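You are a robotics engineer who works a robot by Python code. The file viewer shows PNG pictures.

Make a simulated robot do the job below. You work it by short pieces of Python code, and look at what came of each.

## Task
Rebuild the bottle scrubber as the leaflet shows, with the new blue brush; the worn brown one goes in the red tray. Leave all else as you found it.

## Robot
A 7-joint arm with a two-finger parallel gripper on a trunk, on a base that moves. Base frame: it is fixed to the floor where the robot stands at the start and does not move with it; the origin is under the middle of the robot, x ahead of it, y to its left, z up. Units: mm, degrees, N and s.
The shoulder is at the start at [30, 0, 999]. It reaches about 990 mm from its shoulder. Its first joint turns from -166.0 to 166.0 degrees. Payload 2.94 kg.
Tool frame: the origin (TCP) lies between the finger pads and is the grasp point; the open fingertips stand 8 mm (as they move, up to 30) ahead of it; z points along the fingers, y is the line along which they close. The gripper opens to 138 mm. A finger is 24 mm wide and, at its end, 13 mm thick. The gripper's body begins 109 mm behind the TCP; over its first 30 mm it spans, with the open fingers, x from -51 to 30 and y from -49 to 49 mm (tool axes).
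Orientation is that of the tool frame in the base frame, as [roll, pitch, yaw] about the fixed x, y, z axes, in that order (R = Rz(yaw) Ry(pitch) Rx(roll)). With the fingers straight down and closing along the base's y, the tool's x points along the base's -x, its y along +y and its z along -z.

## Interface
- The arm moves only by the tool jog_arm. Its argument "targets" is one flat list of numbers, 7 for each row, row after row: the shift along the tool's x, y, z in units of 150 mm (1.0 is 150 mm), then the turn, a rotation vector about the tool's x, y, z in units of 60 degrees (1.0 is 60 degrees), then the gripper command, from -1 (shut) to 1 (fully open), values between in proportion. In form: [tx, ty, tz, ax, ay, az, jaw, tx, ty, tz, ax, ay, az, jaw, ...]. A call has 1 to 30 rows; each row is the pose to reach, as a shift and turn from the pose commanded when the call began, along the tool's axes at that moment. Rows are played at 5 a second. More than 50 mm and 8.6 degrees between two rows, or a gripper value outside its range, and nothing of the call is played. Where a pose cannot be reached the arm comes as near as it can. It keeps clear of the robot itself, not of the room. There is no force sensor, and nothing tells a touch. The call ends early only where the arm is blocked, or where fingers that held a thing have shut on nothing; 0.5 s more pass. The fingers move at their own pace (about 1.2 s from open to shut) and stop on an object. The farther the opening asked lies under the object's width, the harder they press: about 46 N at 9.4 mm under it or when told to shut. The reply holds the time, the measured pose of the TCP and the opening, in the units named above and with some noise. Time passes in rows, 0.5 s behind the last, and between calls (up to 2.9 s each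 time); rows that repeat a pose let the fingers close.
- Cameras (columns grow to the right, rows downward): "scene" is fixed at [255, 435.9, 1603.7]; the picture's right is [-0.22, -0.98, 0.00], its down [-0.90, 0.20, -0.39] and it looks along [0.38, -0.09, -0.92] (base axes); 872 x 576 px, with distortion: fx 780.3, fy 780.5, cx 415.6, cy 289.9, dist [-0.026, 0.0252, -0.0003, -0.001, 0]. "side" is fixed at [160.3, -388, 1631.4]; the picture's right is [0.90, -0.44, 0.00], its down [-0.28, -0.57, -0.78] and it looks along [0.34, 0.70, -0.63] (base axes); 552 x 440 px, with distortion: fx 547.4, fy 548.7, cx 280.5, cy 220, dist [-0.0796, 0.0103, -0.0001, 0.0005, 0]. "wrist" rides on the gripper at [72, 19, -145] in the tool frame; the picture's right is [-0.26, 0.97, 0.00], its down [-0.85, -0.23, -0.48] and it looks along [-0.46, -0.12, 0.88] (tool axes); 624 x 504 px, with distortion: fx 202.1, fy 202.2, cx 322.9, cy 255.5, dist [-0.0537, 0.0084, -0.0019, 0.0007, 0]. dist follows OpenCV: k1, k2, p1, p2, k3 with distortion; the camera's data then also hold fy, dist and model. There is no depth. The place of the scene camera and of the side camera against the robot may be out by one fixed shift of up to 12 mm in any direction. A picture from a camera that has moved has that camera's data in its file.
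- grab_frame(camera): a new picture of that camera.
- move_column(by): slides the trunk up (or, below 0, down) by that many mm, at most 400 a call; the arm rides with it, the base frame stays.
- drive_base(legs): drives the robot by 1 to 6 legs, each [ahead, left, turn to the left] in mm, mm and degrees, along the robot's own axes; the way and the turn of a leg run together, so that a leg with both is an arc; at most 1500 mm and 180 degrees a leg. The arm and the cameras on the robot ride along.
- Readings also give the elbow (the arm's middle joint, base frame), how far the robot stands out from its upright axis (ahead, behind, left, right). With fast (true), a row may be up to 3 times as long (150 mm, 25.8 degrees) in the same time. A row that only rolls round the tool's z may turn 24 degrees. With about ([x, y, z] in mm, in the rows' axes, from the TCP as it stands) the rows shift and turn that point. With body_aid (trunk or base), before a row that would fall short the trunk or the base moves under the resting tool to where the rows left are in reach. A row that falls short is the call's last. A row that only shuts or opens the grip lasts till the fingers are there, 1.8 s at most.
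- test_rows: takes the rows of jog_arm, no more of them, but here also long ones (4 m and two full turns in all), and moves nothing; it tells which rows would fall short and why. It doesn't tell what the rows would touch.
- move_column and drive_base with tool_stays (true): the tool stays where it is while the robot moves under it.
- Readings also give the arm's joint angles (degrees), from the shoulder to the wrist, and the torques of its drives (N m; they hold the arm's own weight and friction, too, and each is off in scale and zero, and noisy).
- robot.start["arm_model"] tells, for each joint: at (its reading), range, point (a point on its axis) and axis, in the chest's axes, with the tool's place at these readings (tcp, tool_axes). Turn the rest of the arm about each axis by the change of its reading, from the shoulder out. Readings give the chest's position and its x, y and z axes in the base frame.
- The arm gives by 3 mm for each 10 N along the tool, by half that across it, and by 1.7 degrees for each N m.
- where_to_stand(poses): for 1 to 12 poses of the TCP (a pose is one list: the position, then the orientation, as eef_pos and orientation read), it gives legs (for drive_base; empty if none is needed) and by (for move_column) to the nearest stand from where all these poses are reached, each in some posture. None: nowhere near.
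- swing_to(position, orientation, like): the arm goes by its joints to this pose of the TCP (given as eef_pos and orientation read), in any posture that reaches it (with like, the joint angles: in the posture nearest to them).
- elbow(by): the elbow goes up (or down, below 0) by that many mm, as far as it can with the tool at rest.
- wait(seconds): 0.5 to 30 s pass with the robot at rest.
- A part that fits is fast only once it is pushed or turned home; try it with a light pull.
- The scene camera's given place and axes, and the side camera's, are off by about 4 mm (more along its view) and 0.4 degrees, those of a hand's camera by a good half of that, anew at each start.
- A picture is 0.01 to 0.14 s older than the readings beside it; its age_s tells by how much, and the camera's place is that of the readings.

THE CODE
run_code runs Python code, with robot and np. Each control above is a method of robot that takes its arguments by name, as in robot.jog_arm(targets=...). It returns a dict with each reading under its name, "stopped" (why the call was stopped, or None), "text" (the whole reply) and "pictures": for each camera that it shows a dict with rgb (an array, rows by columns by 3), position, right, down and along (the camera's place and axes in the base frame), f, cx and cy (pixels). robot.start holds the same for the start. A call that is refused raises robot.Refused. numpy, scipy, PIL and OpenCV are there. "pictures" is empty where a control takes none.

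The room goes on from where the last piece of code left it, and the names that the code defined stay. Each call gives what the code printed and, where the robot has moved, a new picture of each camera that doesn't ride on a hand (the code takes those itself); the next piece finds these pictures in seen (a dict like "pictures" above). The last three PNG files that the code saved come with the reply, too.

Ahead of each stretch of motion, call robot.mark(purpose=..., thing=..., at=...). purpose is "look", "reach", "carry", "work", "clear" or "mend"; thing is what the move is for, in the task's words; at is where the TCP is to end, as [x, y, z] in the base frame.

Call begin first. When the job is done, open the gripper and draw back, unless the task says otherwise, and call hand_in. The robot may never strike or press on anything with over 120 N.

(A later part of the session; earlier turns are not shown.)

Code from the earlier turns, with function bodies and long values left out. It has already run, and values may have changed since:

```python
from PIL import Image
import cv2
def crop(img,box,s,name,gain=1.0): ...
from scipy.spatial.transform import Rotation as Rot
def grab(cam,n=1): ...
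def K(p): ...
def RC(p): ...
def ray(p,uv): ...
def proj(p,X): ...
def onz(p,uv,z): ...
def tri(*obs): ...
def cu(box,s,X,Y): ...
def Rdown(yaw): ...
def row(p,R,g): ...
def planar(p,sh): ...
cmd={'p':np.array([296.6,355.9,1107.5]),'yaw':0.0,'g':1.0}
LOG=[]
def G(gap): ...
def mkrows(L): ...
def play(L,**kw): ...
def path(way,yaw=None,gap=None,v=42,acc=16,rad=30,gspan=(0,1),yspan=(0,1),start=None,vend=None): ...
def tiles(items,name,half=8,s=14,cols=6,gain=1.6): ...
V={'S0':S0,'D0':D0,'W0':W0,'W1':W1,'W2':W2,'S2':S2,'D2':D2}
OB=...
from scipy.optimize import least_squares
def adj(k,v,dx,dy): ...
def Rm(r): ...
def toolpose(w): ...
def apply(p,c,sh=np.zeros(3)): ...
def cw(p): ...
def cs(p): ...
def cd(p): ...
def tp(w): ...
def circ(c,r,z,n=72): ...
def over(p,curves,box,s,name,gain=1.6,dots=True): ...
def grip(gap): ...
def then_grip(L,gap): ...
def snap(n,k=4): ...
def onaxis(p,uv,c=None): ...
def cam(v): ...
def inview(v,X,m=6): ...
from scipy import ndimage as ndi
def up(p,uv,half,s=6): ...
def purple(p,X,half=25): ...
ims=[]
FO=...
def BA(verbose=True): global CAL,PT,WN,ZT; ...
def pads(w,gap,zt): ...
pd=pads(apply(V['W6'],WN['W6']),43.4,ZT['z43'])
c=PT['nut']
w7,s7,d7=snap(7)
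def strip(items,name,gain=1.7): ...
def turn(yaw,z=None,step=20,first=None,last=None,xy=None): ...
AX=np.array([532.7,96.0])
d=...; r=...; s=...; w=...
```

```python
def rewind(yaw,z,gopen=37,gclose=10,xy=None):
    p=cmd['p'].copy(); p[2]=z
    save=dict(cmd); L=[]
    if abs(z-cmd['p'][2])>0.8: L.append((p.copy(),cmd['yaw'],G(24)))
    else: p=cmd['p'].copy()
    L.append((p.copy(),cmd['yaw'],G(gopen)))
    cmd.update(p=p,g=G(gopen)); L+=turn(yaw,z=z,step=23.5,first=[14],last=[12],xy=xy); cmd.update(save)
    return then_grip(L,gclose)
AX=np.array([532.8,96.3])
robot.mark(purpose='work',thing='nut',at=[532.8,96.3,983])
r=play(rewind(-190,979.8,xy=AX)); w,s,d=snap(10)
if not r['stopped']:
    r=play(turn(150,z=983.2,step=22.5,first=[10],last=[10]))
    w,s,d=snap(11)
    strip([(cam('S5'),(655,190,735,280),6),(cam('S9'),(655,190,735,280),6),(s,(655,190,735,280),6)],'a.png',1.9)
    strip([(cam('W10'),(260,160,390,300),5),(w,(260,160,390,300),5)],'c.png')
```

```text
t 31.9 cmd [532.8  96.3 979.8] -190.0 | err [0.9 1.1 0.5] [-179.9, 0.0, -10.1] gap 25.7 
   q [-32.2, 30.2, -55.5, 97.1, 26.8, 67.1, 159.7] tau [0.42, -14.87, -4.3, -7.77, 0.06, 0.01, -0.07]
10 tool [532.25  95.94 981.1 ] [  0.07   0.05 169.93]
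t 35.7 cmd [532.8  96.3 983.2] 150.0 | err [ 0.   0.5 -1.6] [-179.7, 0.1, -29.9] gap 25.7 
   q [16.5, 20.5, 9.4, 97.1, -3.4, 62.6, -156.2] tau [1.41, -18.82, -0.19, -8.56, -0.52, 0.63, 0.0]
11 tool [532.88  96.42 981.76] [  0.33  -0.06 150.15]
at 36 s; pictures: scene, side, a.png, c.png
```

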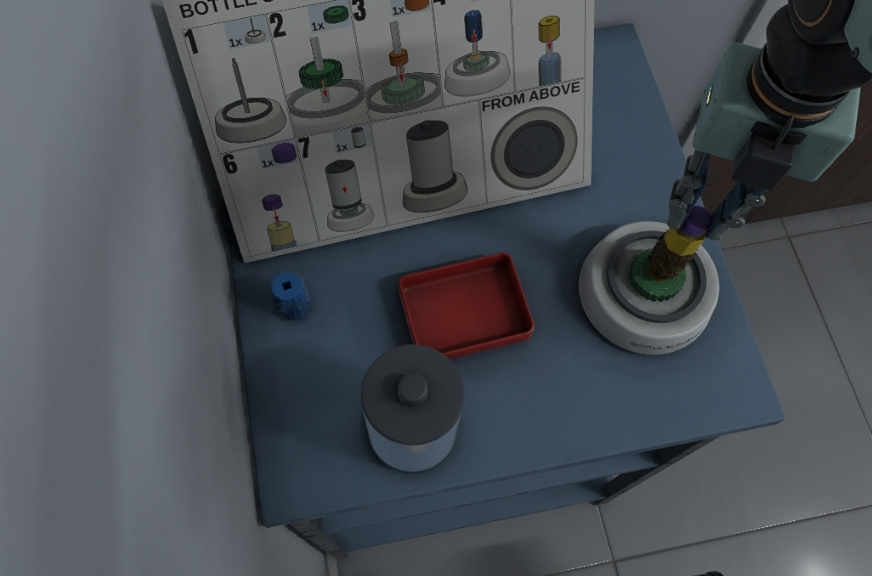

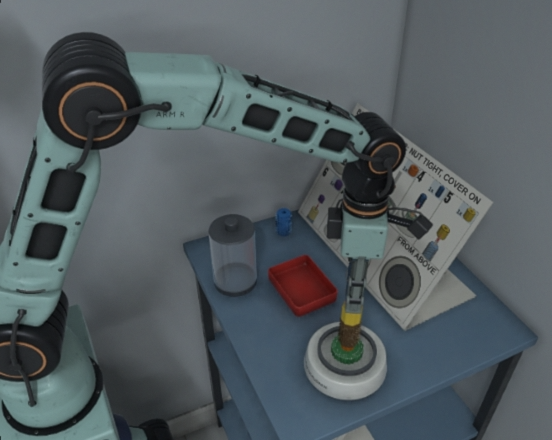

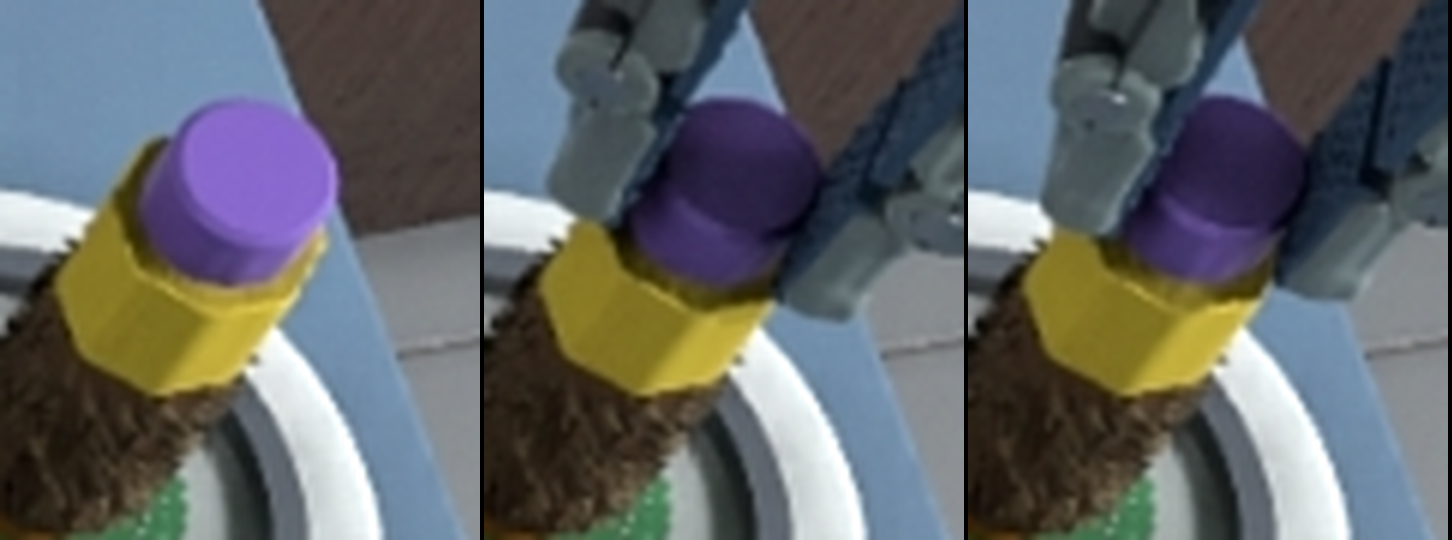

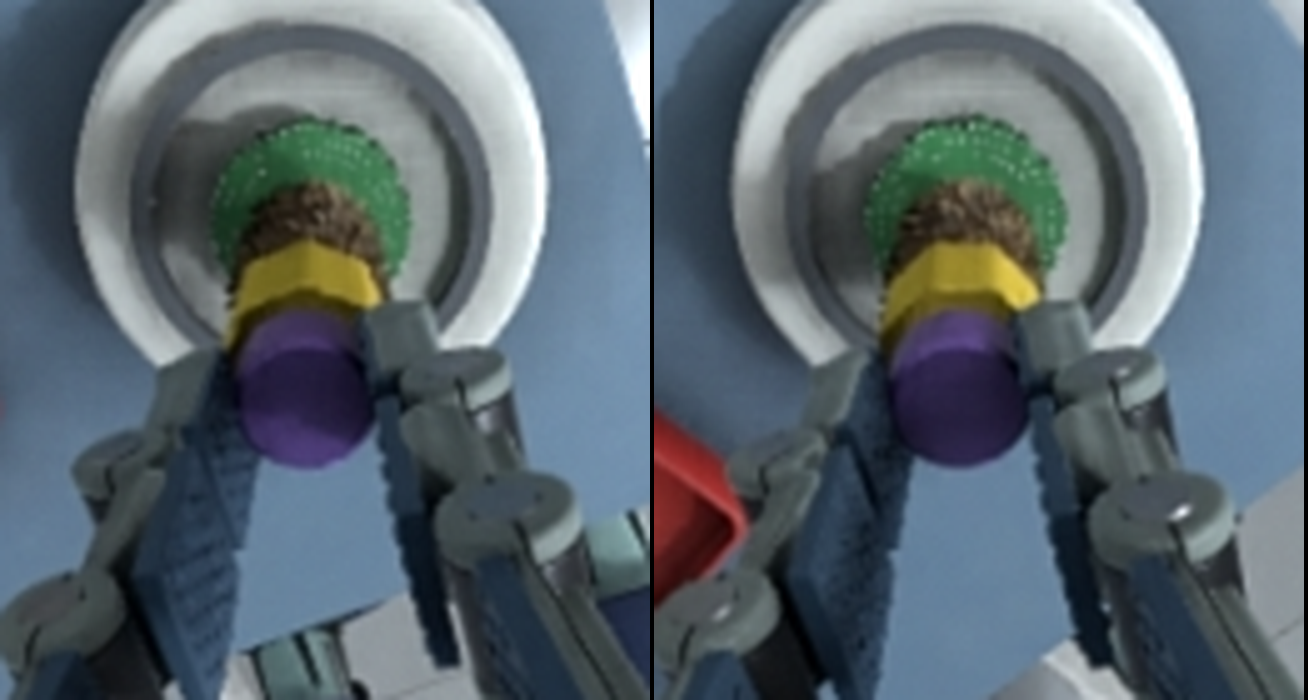

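```python
AM=robot.start['arm_model']
def fk(q):
    Pn=np.array(AM['point'],float);A=np.array(AM['axis'],float);t=np.array(AM['tcp'],float);Rt=np.array(AM['tool_axes'],float).T
    for i in range(7):
        R=Rot.from_rotvec(A[i]/np.linalg.norm(A[i])*np.radians(q[i]-AM['at'][i])).as_matrix()
        Pn[i+1:]=(Pn[i+1:]-Pn[i])@R.T+Pn[i];A[i+1:]=A[i+1:]@R.T;t=R@(t-Pn[i])+Pn[i];Rt=R@Rt
    return Pn/1000,A,t/1000,Rt
def greg(q):
    Pn,A,t,Rt=fk(q); Y=np.zeros((7,2))
    for j,(c,n) in enumerate([(Pn[3],3),(Pn[5],5)]):
        for i in range(n): Y[i,j]=A[i]@np.cross(c-Pn[i],[0,0,1])
    return np.c_[Y,np.eye(7)]
FREE=[robot.start]+[LOG[i][1] for i in (0,1,6,7,8)]
def fitg():
    global GP
    Y=np.vstack([greg(r['joint angles']) for r in FREE]);T=np.concatenate([r['joint torques'] for r in FREE]);Wt=np.tile(1/SG,len(FREE))
    GP=np.linalg.lstsq(Y*Wt[:,None],T*Wt,rcond=None)[0]; print(GP,(T-Y@GP).reshape(-1,7).std(0))
SG=np.array([.45,.45,.25,.2,.1,.08,.06]); fitg()
def force(r,ahead=25):
    Pn,A,t,Rt=fk(r['joint angles']); c=t+Rt[:,2]*ahead/1000
    J=np.c_[np.cross(A,c-Pn),A[:,2]]; e=np.array(r['joint torques'])-greg(r['joint angles'])@GP
    return -np.linalg.lstsq(J/SG[:,None],e/SG,rcond=None)[0]   # on the hand: Fx,Fy,Fz,Mz
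for c_,r_ in LOG: print(r_['time'],force(r_),np.array(r_['eef_pos'])-c_['p'], fk(r_['joint angles'])[2]*1000+[24.8,170.5,1059]-c_['p'])
c=PT['nut']
for v in ('S5','S9','S11'):
    p=cam(v); az=np.arctan2(c[1]-p['position'][1],c[0]-p['position'][0])+np.pi; t=az+np.linspace(-.5,.5,21); zs=np.arange(940,956,.25); prof=[]
    for z in zs:
        uv=proj(p,np.c_[c[0]+13*np.cos(t),c[1]+13*np.sin(t),np.full(21,z)]); col=np.array([ndi.map_coordinates(p['rgb'][...,k],uv.T[::-1],order=1).mean() for k in range(3)]); prof.append((col[2]-col[1])/col.sum())
    prof=np.array(prof); print(v,np.interp(0,prof,zs))
```

```text
[25.47 21.57  0.19 -2.16 -0.76 -1.35  0.03  0.   -0.03] [0.37 0.18 0.16 0.21 0.13 0.06 0.04]
7.9 [-0.    0.12 -0.14  0.01] [-0.2  0.5  0.7] [-0.22 -0.55  1.19]
10.1 [ 0.11 -0.14 -0.24  0.05] [-0.1  0.3  0.6] [-0.6  -0.02  1.05]
11.0 [ 0.24 -0.22 -1.13  0.05] [-0.2 -0.2  1.6] [-0.33  0.32  1.17]
12.9 [ 0.42 -0.31 -0.79 -0.03] [-0.7  0.5  1.2] [ 0.41 -0.38  0.85]
16.0 [ 0.11 -0.51 -0.98 -0.06] [-0.4 -0.3  1. ] [-0.2  -0.41  0.65]
16.8 [-0.41 -0.08  3.44  0.05] [0.3 0.5 3.7] [ 0.6  -0.    2.27]
17.5 [ 0.21 -0.13 -0.85  0.02] [1.  0.8 1.4] [ 0.55 -0.77  0.76]
20.6 [-0.19 -0.03  1.12 -0.02] [ 0.3 -0.7 -0.3] [ 0.39 -0.14  1.08]
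22.4 [ 0.16  0.78  0.12 -0.08] [-0.1  0.2  0.6] [-0.13  0.25  0.82]
24.0 [-0.03 -2.53  0.19 -0.03] [-1.4  0.6  1.6] [ 0.14 -0.21  1.38]
27.3 [ 2.94  0.49 -7.69 -0.11] [ 0.5  2.  -3.2] [ 0.12  0.87 -1.24]
31.9 [-0.08 -0.14  0.54 -0.04] [0.9 1.1 0.5] [0.4  0.09 0.31]
35.7 [ 2.37  1.19 -3.95 -0.03] [ 0.   0.5 -1.6] [-0.05 -0.37 -1.07]
S5 946.0466234723939
S9 946.2877116766435
S11 947.4088641488174
at 36 s; pictures: none, as the robot has not moved
```

```python
def zerr(r): return fk(r['joint angles'])[2]*1000+[24.8,170.5,1059]-cmd['p']
robot.mark(purpose='work',thing='nut',at=[532.8,96.3,985])
r=play(rewind(-190,980.7,xy=AX)); w,s,d=snap(12)
if not r['stopped']:
    r=play(turn(150,z=984.7,step=22.5,first=[10],last=[10])); print(force(r),zerr(r))
    w,s,d=snap(13)
    strip([(cam('S5'),(655,190,735,280),6),(cam('S11'),(655,190,735,280),6),(s,(655,190,735,280),6)],'a.png',1.9)
    strip([(cam('W12'),(260,160,390,300),5),(w,(260,160,390,300),5)],'c.png')
```

```text
t 40.5 cmd [532.8  96.3 980.7] -190.0 | err [-0.7  1.6  0. ] [179.8, -0.2, -10.0] gap 26.0 
   q [-32.4, 29.7, -55.2, 97.3, 26.1, 66.7, 160.3] tau [0.25, -14.55, -5.13, -7.76, -0.21, -0.01, -0.06]
12 tool [530.9   97.01 982.29] [ -0.14  -0.11 170.01]
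t 44.3 cmd [532.8  96.3 984.7] 150.0 | err [ 1.5  0.  -4. ] [179.9, 0.2, -30.0] gap 26.0 
   q [16.6, 20.6, 9.8, 96.9, -3.9, 63.0, -155.5] tau [0.61, -21.45, -0.09, -12.3, -0.31, 0.08, -0.1]
[  0.19   0.9  -11.55  -0.09] [-0.5  -0.02 -2.11]
13 tool [531.87  96.39 981.78] [ -0.     0.31 149.91]
at 44 s; pictures: scene, side, a.png, c.png
```

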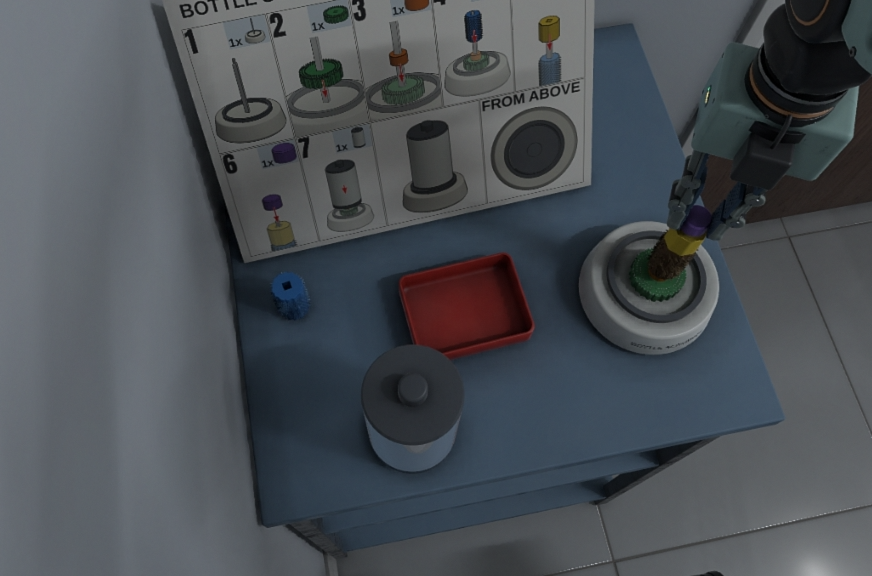

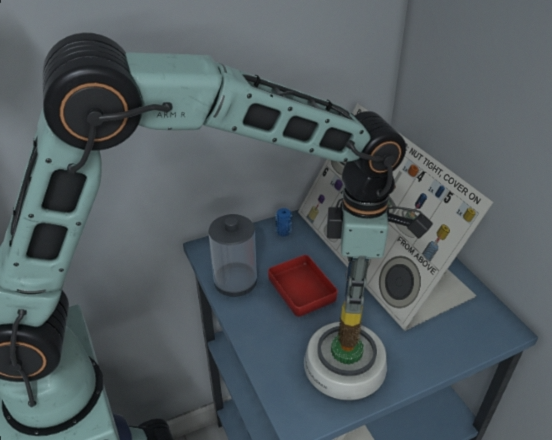

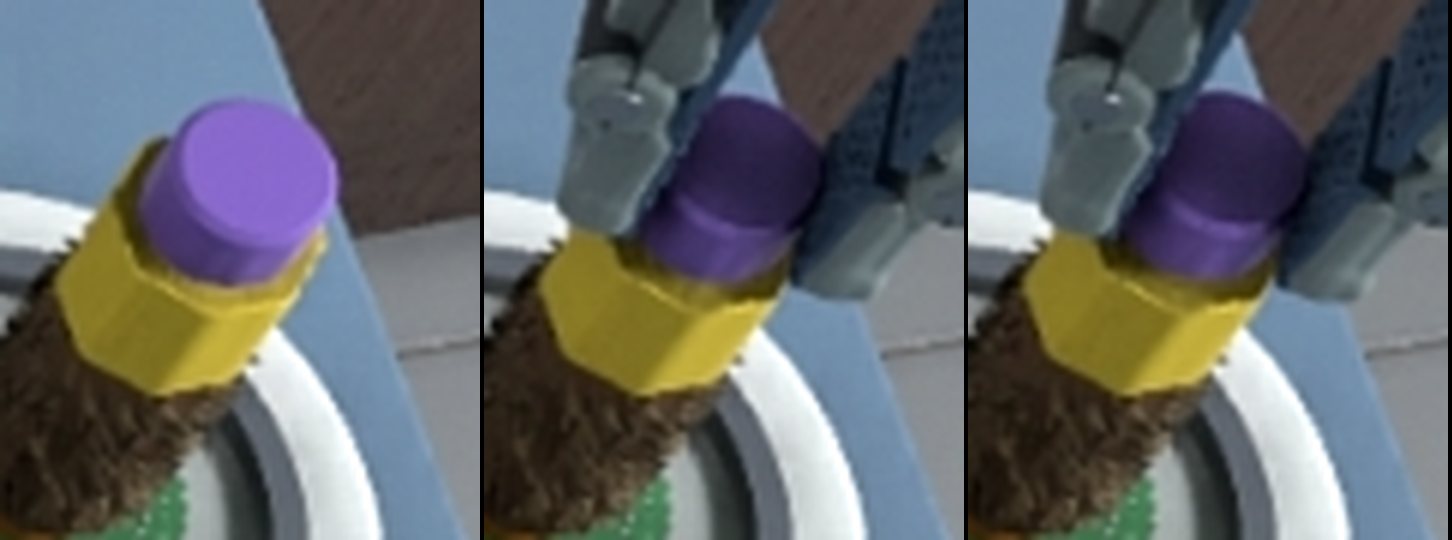

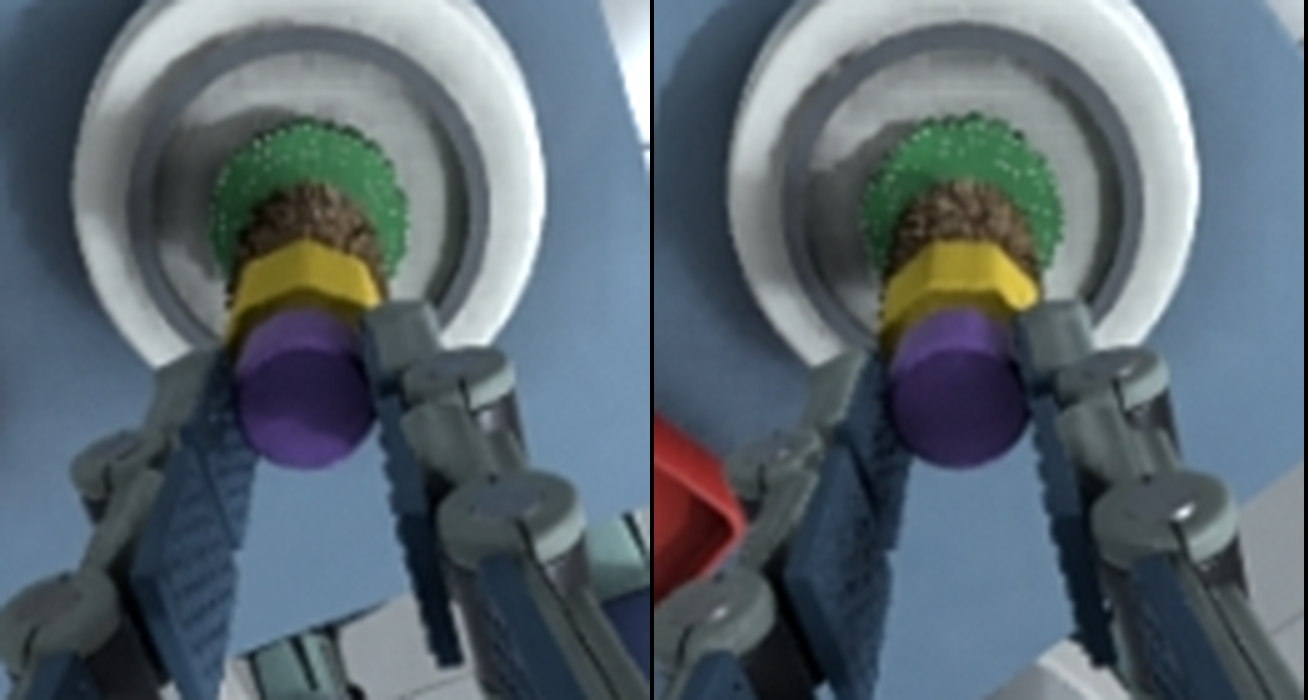

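```python
robot.mark(purpose='work',thing='nut',at=[532.8,96.3,985])
r=play(rewind(-190,981.4,xy=AX)); w,s,d=snap(14)
if not r['stopped']:
    r=play(turn(150,z=985.0,step=22.5,first=[10],last=[10])); print(force(r),zerr(r))
    w,s,d=snap(15)
    strip([(cam('S5'),(655,190,735,280),6),(cam('S13'),(655,190,735,280),6),(s,(655,190,735,280),6)],'a.png',1.9)
    strip([(cam(v),(665,195,725,265),6) for v in ('S7','S10','S12','S14')],'b.png',1.9)
    strip([(cam('W14'),(260,160,390,300),5),(w,(260,160,390,300),5)],'c.png')
```

```text
t 49.4 cmd [532.8  96.3 981.4] -190.0 | err [1.1 0.1 0.6] [-179.9, -0.2, -10.2] gap 25.6 
   q [-32.8, 30.1, -56.3, 97.3, 27.1, 67.2, 159.5] tau [0.58, -14.57, -5.21, -8.19, -0.24, -0.08, 0.04]
14 tool [532.26  96.14 981.92] [  0.    -0.07 169.78]
t 53.2 cmd [532.8  96.3 985. ] 150.0 | err [-0.9  1.6 -0.9] [-179.9, 0.2, -29.8] gap 25.6 
   q [16.1, 20.5, 9.0, 96.9, -3.3, 62.9, -156.3] tau [1.64, -21.1, -0.87, -11.39, -0.66, -0.16, -0.03]
[-0.24  2.4  -8.66 -0.02] [-0.06 -0.01 -1.89]
15 tool [532.24  96.98 983.53] [  0.31   0.16 150.02]
at 53 s; pictures: scene, side, a.png, b.png, c.png
```

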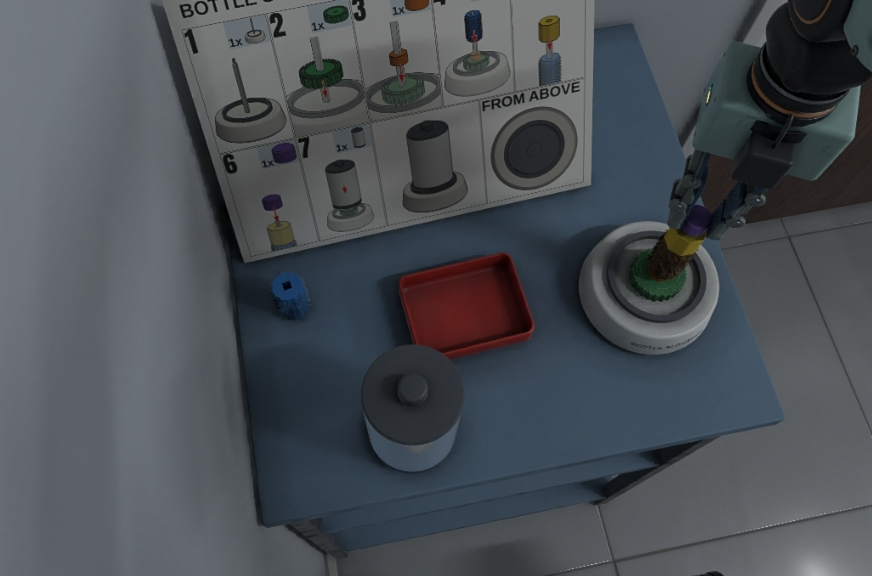

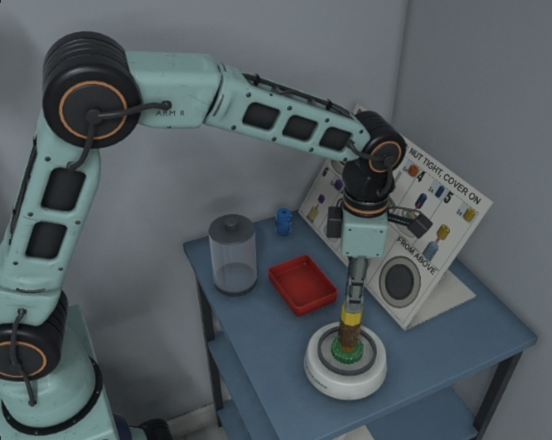

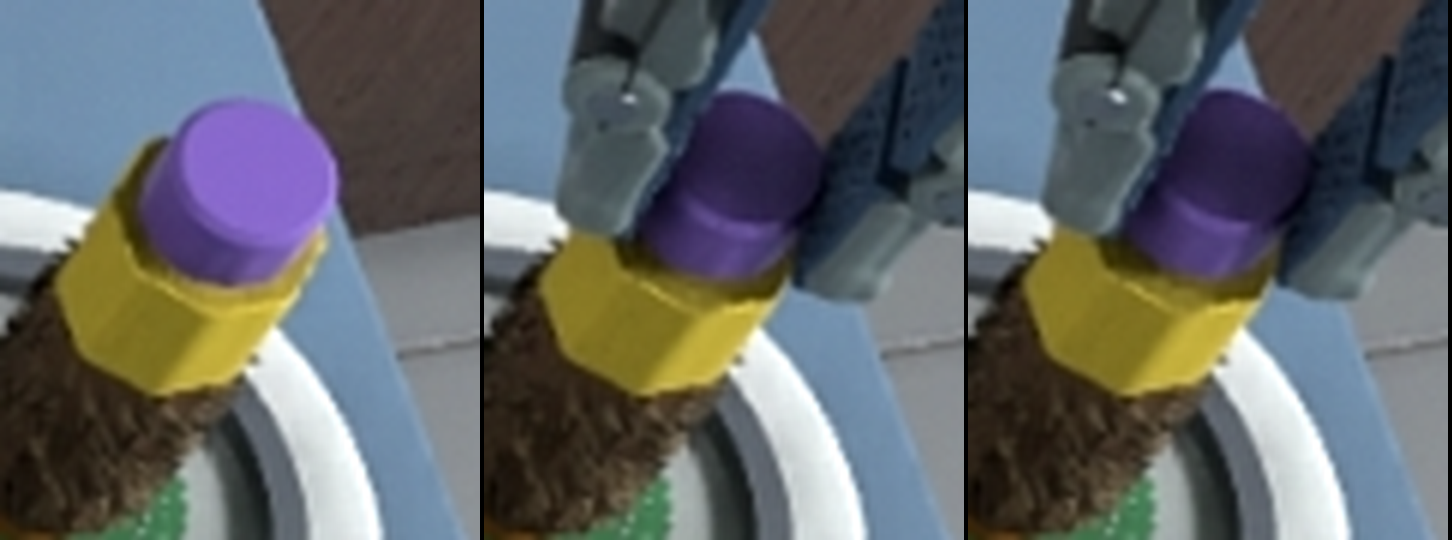

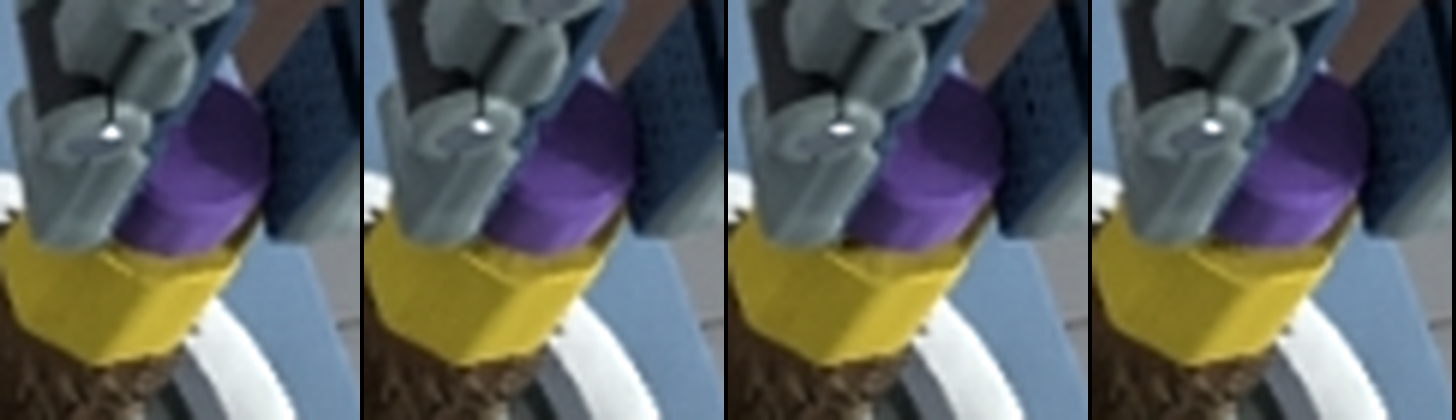

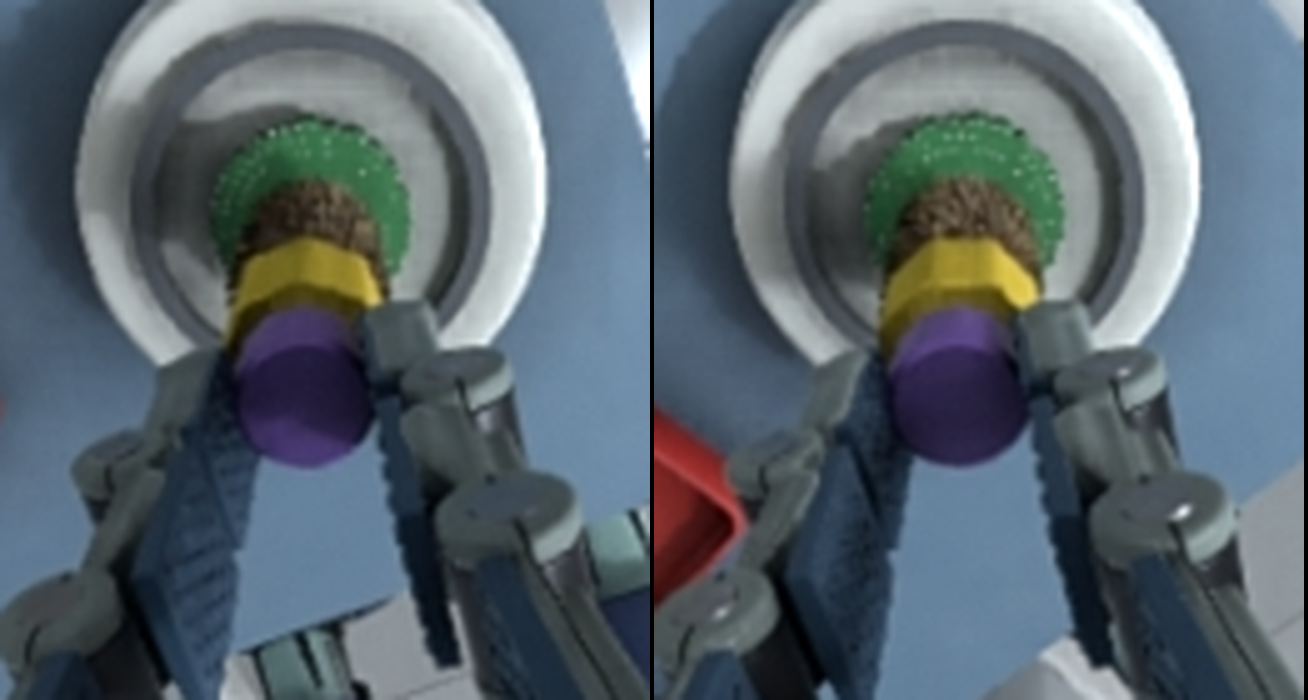

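```python
strokes=4; n=16
def free(r): return force(r)[2]>-3.5 and zerr(r)[2]>-0.6
for k in range(3):
    z0=981.4+0.75*(strokes-3)
    robot.mark(purpose='work',thing='nut',at=[532.8,96.3,z0+3.6])
    r=play(rewind(-190,z0,xy=AX))
    if r['stopped'] or not 24<r['finger_gap']<27.5: break
    r=play(turn(150,z=z0+3.6,step=22.5,first=[10],last=[10])); strokes+=1; print('stroke',strokes,force(r),zerr(r))
    w,s,d=snap(n); n+=1
    if r['stopped'] or force(r)[2]>-4 or zerr(r)[2]>-0.4: break
strip([(cam('S5'),(655,190,735,280),6),(cam('S15'),(655,190,735,280),6),(s,(655,190,735,280),6)],'a.png',1.9)
strip([(cam('W15'),(260,160,390,300),5),(w,(260,160,390,300),5)],'c.png')
```

```text
t 58.0 cmd [532.8   96.3  982.15] -190.0 | err [-1.3   1.3   2.35] [-179.8, -0.1, -10.1] gap 25.6 
   q [-32.2, 29.6, -55.3, 97.0, 26.3, 67.3, 160.0] tau [0.67, -14.52, -4.41, -7.73, 0.03, -0.03, -0.02]
t 61.8 cmd [532.8   96.3  985.75] 150.0 | err [-0.1  -0.2   0.45] [179.9, 0.1, -30.1] gap 25.6 
   q [16.4, 20.4, 9.5, 96.6, -3.7, 63.4, -155.8] tau [0.77, -16.22, 0.09, -8.65, -0.21, 0.03, -0.04]
stroke 5 [ 0.05  0.44 -0.34 -0.04] [-0.13 -0.23  0.1 ]
16 tool [533.07  95.67 986.45] [  0.04   0.14 150.04]
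at 62 s; pictures: scene, side, a.png, c.png
```

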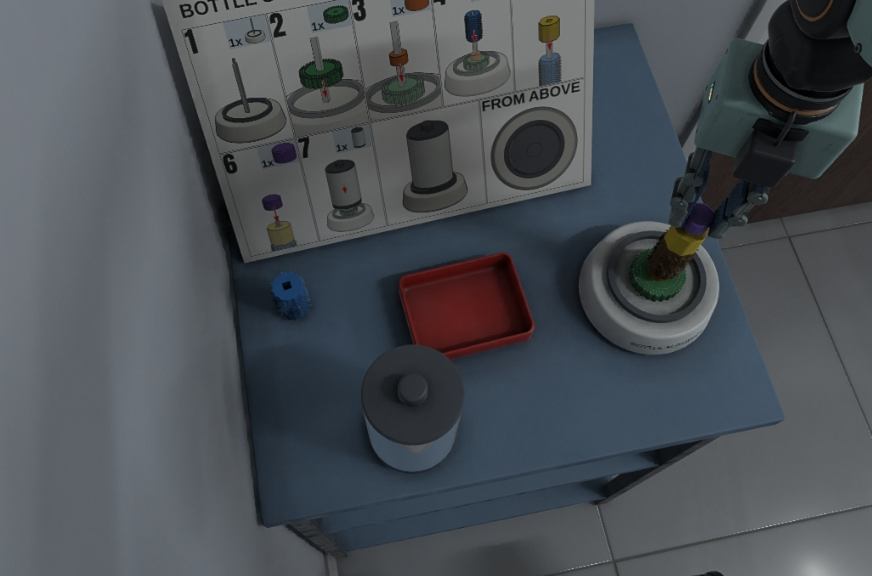

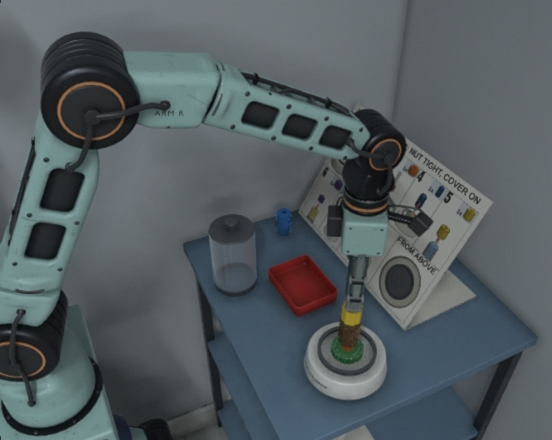

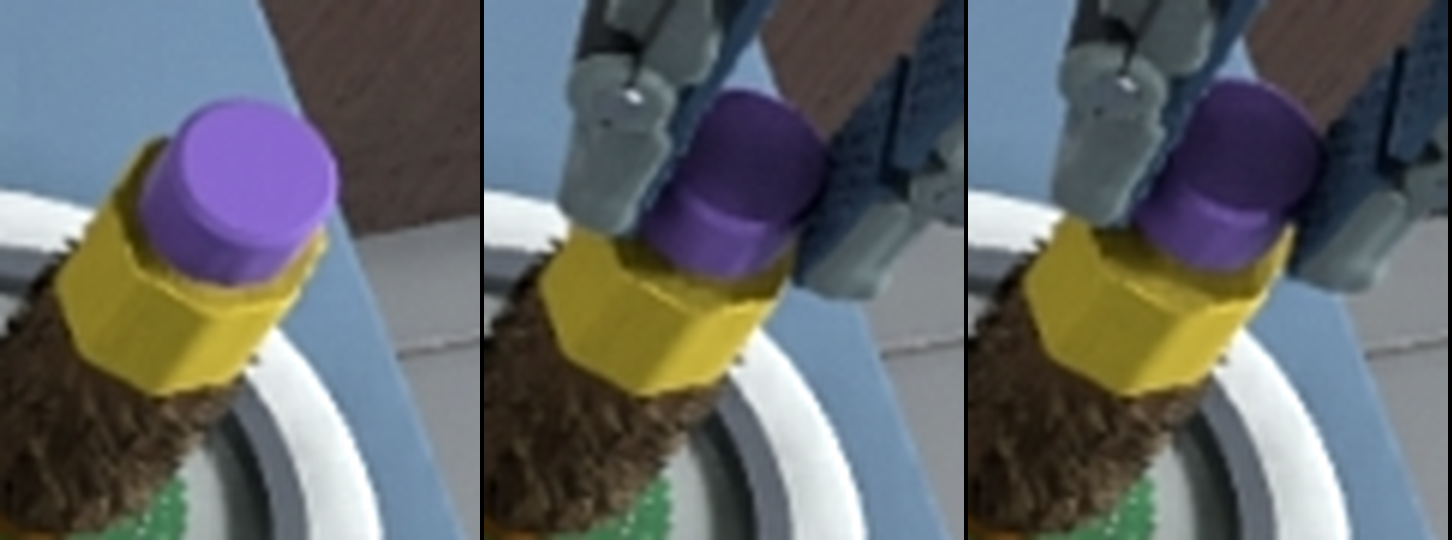

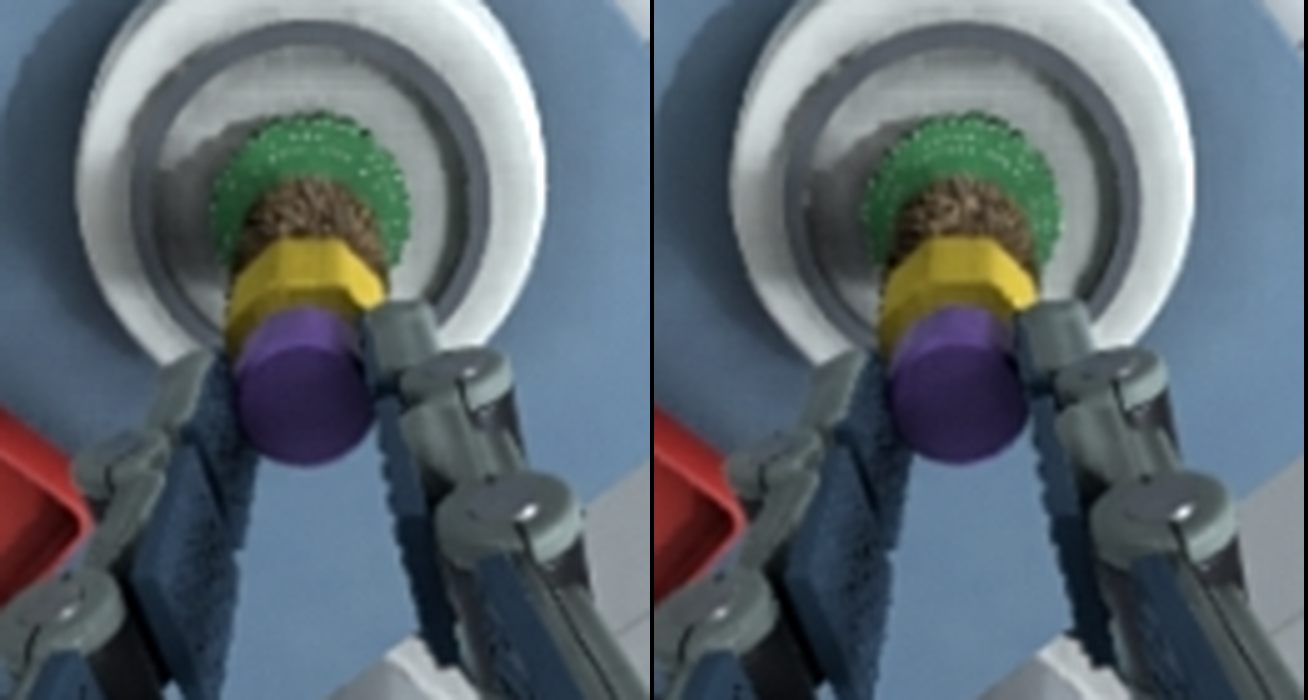

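```python
NP=np.array([420.,178.])
robot.mark(purpose='carry',thing='nut',at=[420,178,812])
L=path([[*AX,1022],[*NP,1000],[*NP,814]],yaw=75,v=42,acc=9,rad=[16,50],yspan=(0.15,0.85))
r=play(L); print(force(r),zerr(r))
w,s,d=snap(17)
strip([(s,(640,200,730,300),12)],'a.png',1.9)
strip([(w,(260,160,390,300),5),(d,(250,270,380,380),6)],'c.png')
```

```text
t 64.8 cmd [420. 178. 814.] 75.0 | err [-1.3  0.7  1.6] [179.8, 0.0, -104.7] gap 25.6 
   q [0.4, 22.6, 1.7, 129.1, -1.2, 28.5, -73.0] tau [0.1, -14.34, -0.58, -5.22, 0.0, 0.13, -0.01]
[ 0.47 -0.05  0.15  0.  ] [-0.28  0.    0.29]
17 tool [420.12 177.8  814.44] [ 0.11  0.14 75.23]
at 65 s; pictures: scene, side, a.png, c.png
```

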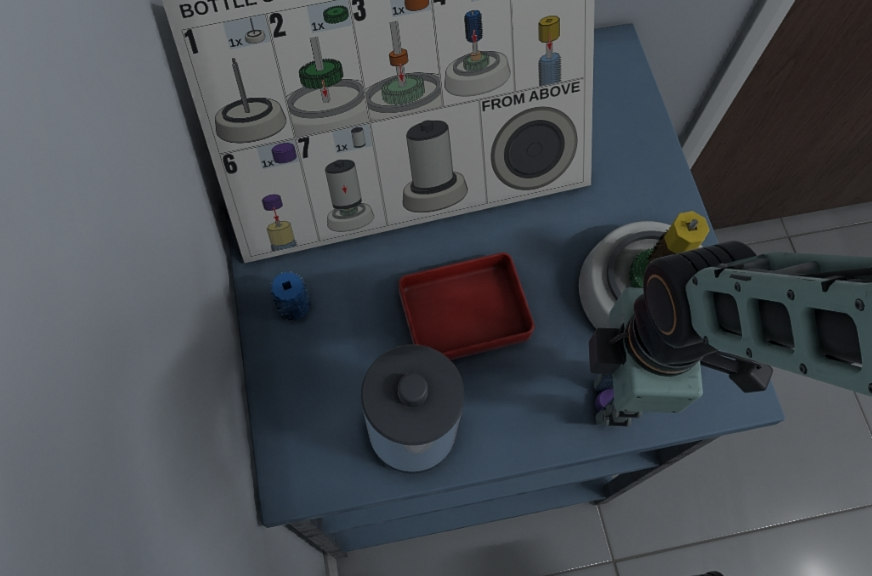

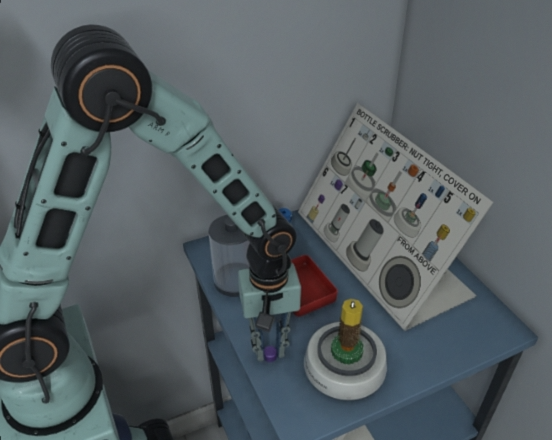

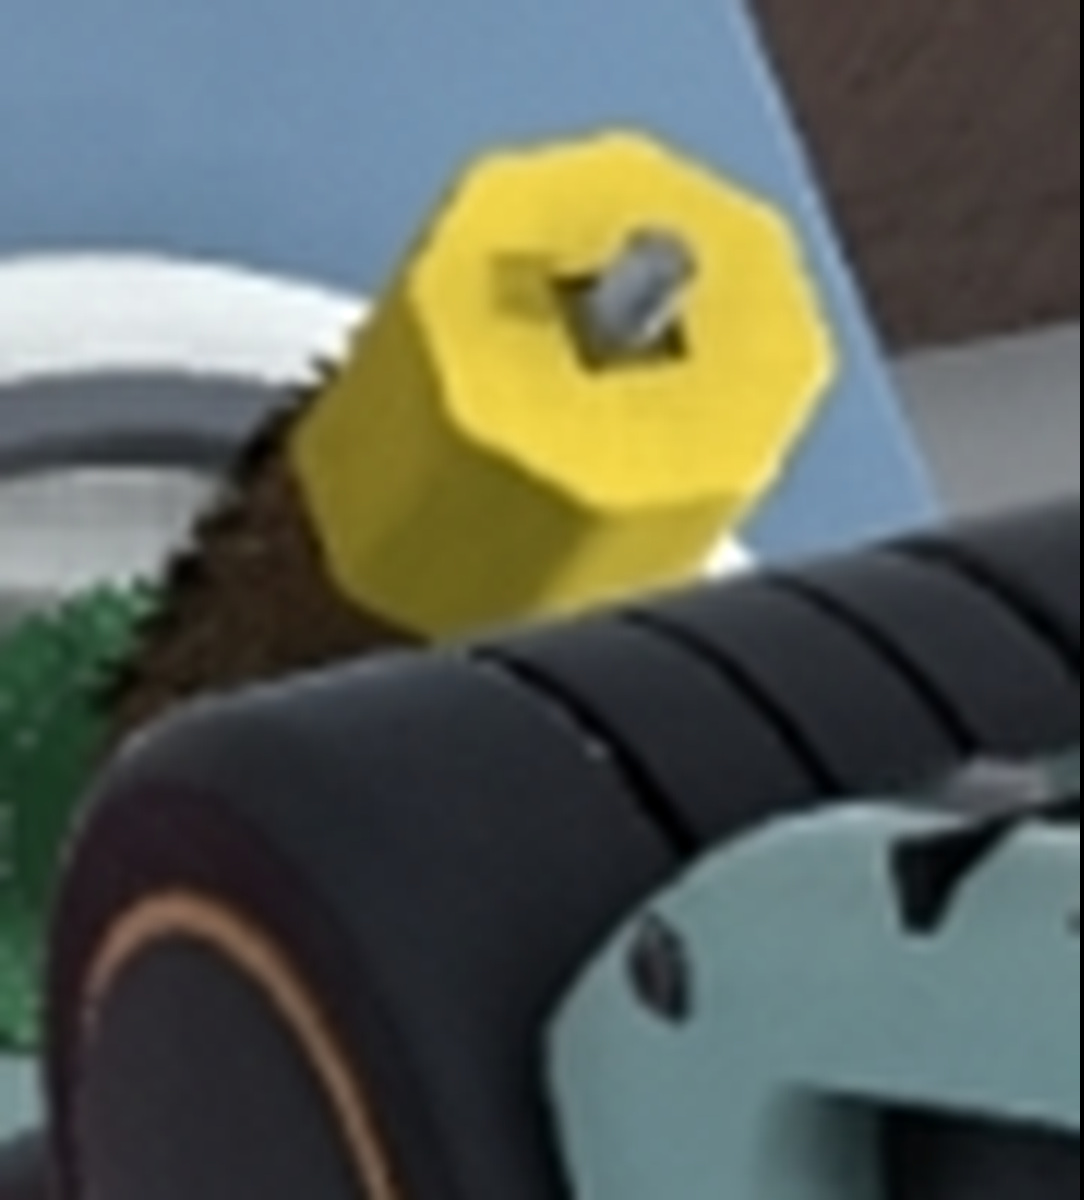

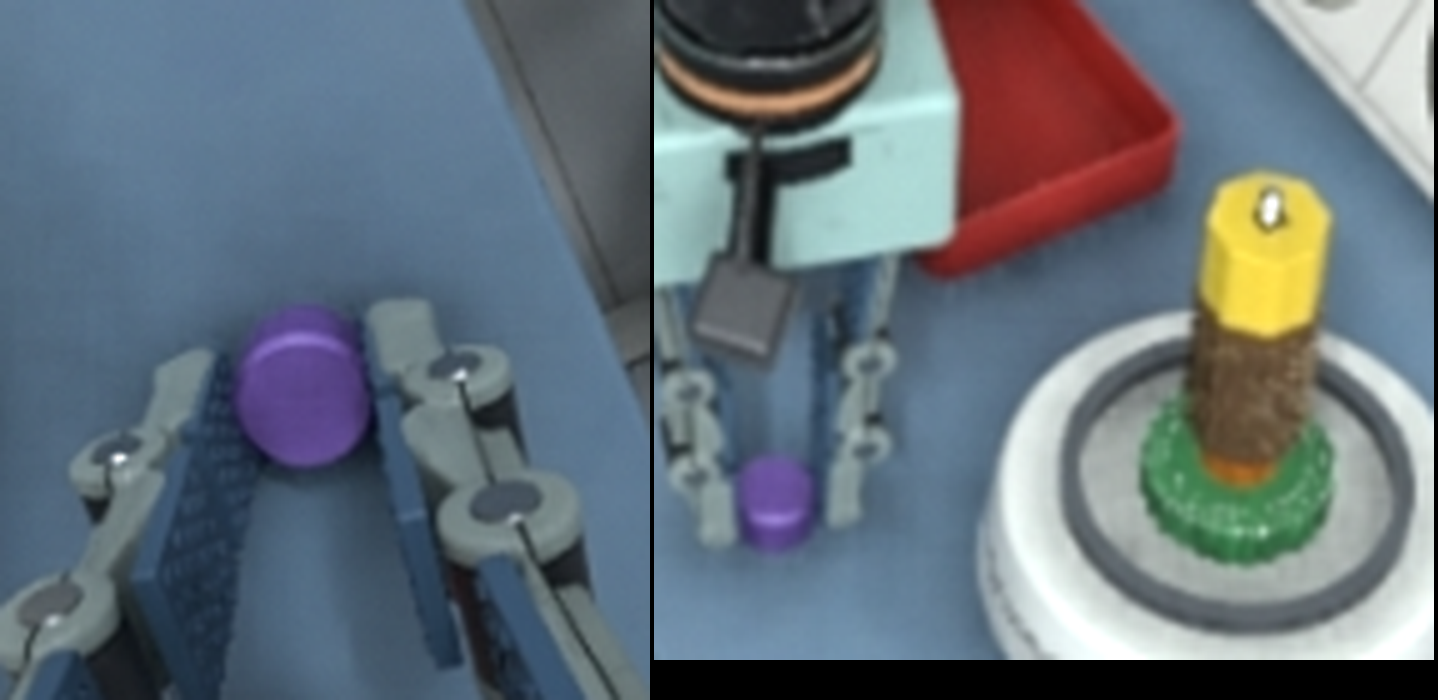

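```python
S17=cs(grab('scene',12))
def ortho(p,c,z,half=22,s=20):
    g=(np.arange(2*half*s)+.5)/s-half; Y,X=np.meshgrid(-g,-g)   # up=+x, left=+y
    uv=proj(p,np.c_[c[0]+X.ravel(),c[1]+Y.ravel(),np.full(X.size,z)]).reshape(*X.shape,2).astype(np.float32)
    return cv2.remap(p['rgb'].astype(np.float32),uv[...,0],uv[...,1],cv2.INTER_CUBIC),X,Y
def shape(m,X,Y,k,s=20):
    x,y=X[m].mean(),Y[m].mean(); zc=(X[m]-x)+1j*(Y[m]-y); return np.array([x,y,np.sqrt(m.sum())/s,np.degrees(np.angle((zc**k).sum()))/k])
def big(m): l,n=ndi.label(m); return ndi.binary_fill_holes(l==np.argmax(np.bincount(l.ravel())[1:])+1)
t,X,Y=ortho(S17,AX,946.3); lum=t@[.3,.59,.11]; m=big(lum>0.86*np.median(lum[np.hypot(X,Y)<13])); print('octagon, vertex angle',shape(m&(np.hypot(X,Y)<18.5),X,Y,8))
t2,X,Y=ortho(cam('S0'),PT['brush'],PT['brush'][2]); l2=t2@[.3,.59,.11]; m2=big((l2<0.55*np.median(l2[np.hypot(X,Y)<12]))&(np.hypot(X,Y)<9)); print('blue bore, corner angle',shape(m2,X,Y,4))
t3,X,Y=ortho(cw(apply(V['W5'],WN['W5'])),PT['brush'],PT['brush'][2]); l2=t3@[.3,.59,.11]; m2=big((l2<0.7*np.median(l2[np.hypot(X,Y)<12]))&(np.hypot(X,Y)<9)); print('blue bore, corner angle',shape(m2,X,Y,4))
Image.fromarray(np.clip(np.hstack([t,t2,t3])*1.8,0,255).astype(np.uint8)).resize((1500,500)).save('a.png')
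for XY in [(548,277),(592,378),(692,360),(662,255)]: print(onz(S17,cu((640,200),12,*XY),946.3))
print('stud top',onaxis(S17,cu((640,200),12,662,255)))
r=play(path([[*NP,811]],v=3,acc=3)); print(force(r),zerr(r))
```

```text
octagon, vertex angle [-1.    0.93 28.82 19.74]
blue bore, corner angle [ -0.01   0.18   8.3  -35.61]
blue bore, corner angle [ -0.04  -0.3    8.8  -35.05]
[536.84 101.73 946.3 ]
[527.68 101.41 946.3 ]
[527.53  93.13 946.3 ]
[536.79  92.21 946.3 ]
stud top [533.15  96.59 954.82]
t 65.4 cmd [420. 178. 811.] 75.0 | err [-0.4  1.1  1.8] [179.9, 0.0, -105.3] gap 25.6 
   q [0.3, 22.8, 1.6, 129.1, -1.2, 28.2, -72.6] tau [0.34, -11.99, -0.7, -3.99, 0.01, -0.25, 0.0]
[-0.65  0.08  8.84  0.02] [ 0.28 -0.05  2.  ]
at 65 s; pictures: scene, side, a.png
```

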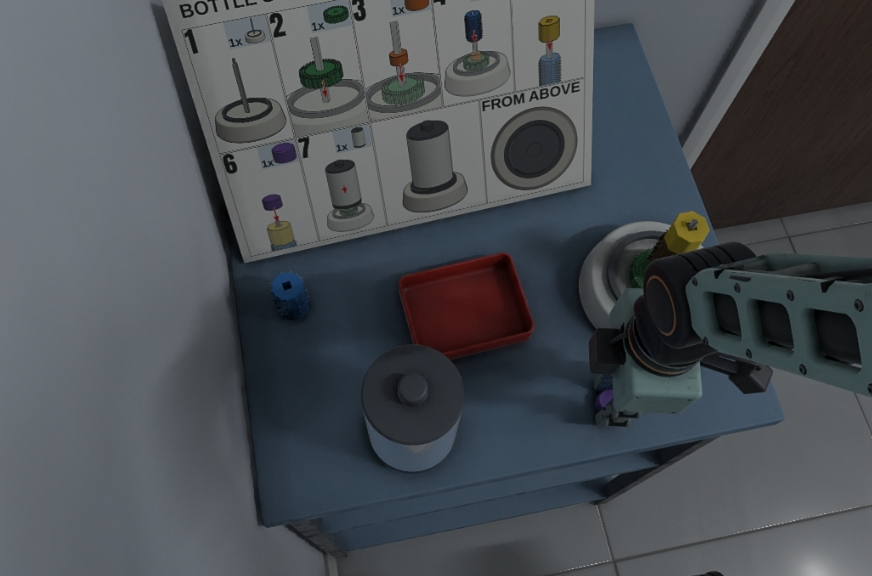

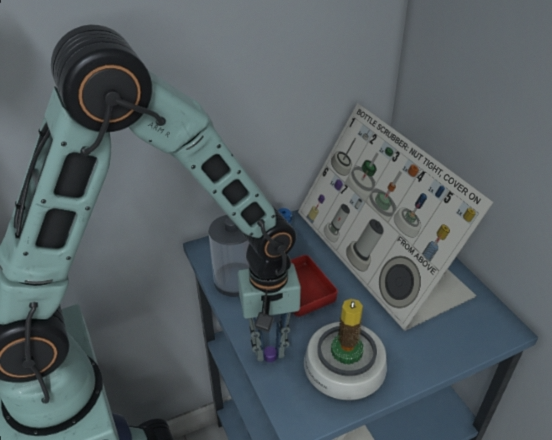

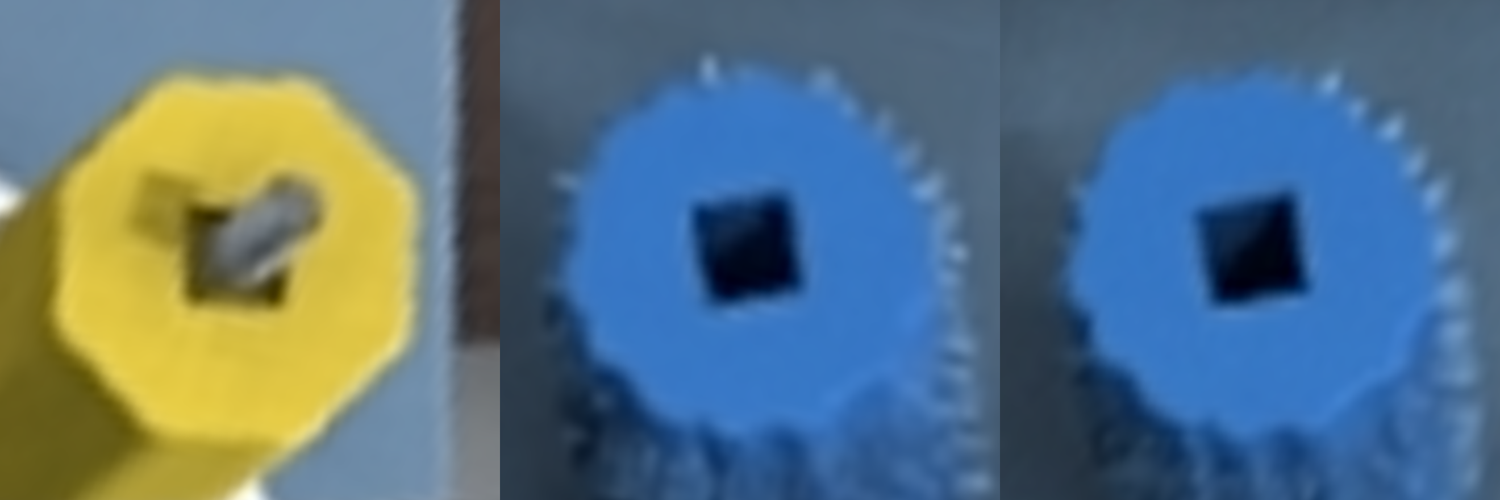

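```python
robot.mark(purpose='clear',thing='nut',at=[420,178,813])
r=play([(np.array([*NP,813.0]),75,G(27)),(np.array([*NP,813.0]),75,G(40))])
w,s,d=snap(18)
AX=np.array([532.7,96.5])
robot.mark(purpose='reach',thing='yellow part',at=[532.7,96.5,951])
r=play(path([[*NP,1020],[*AX,1020],[*AX,951]],yaw=-1.7,gap=48,v=42,acc=11,rad=[55,28],yspan=(0.15,0.8),gspan=(0,.3)))
w,s,d=snap(19)
strip([(cam('W18'),(260,160,390,300),5),(w,(260,160,390,300),5)],'c.png')
strip([(s,(570,160,770,420),3.5),(d,(250,250,400,405),4.5)],'a.png')
print(force(r),zerr(r))
```

```text
t 66.1 cmd [420. 178. 813.] 75 | err [-0.4  1.1 -0.2] [179.9, 0.0, -105.3] gap 39.5 
   q [0.3, 22.6, 1.6, 129.2, -1.2, 28.2, -72.5] tau [0.45, -13.68, -0.18, -5.13, 0.17, 0.09, -0.03]
18 tool [420.07 177.75 812.91] [ 0.12  0.05 74.84]
t 69.4 cmd [532.7  96.5 951. ] -1.7 | err [-0.9  0.6  0.3] [179.9, -0.1, 178.6] gap 47.8 
   q [1.5, 22.7, -9.4, 99.4, 4.3, 58.4, -10.9] tau [0.39, -17.96, -0.66, -7.92, 0.16, -0.02, -0.05]
19 tool [532.45  96.44 951.1 ] [ 0.14  0.04 -1.54]
[-0.05 -0.72 -0.25 -0.03] [-0.07 -1.15 -0.17]
at 69 s; pictures: scene, side, c.png, a.png
```

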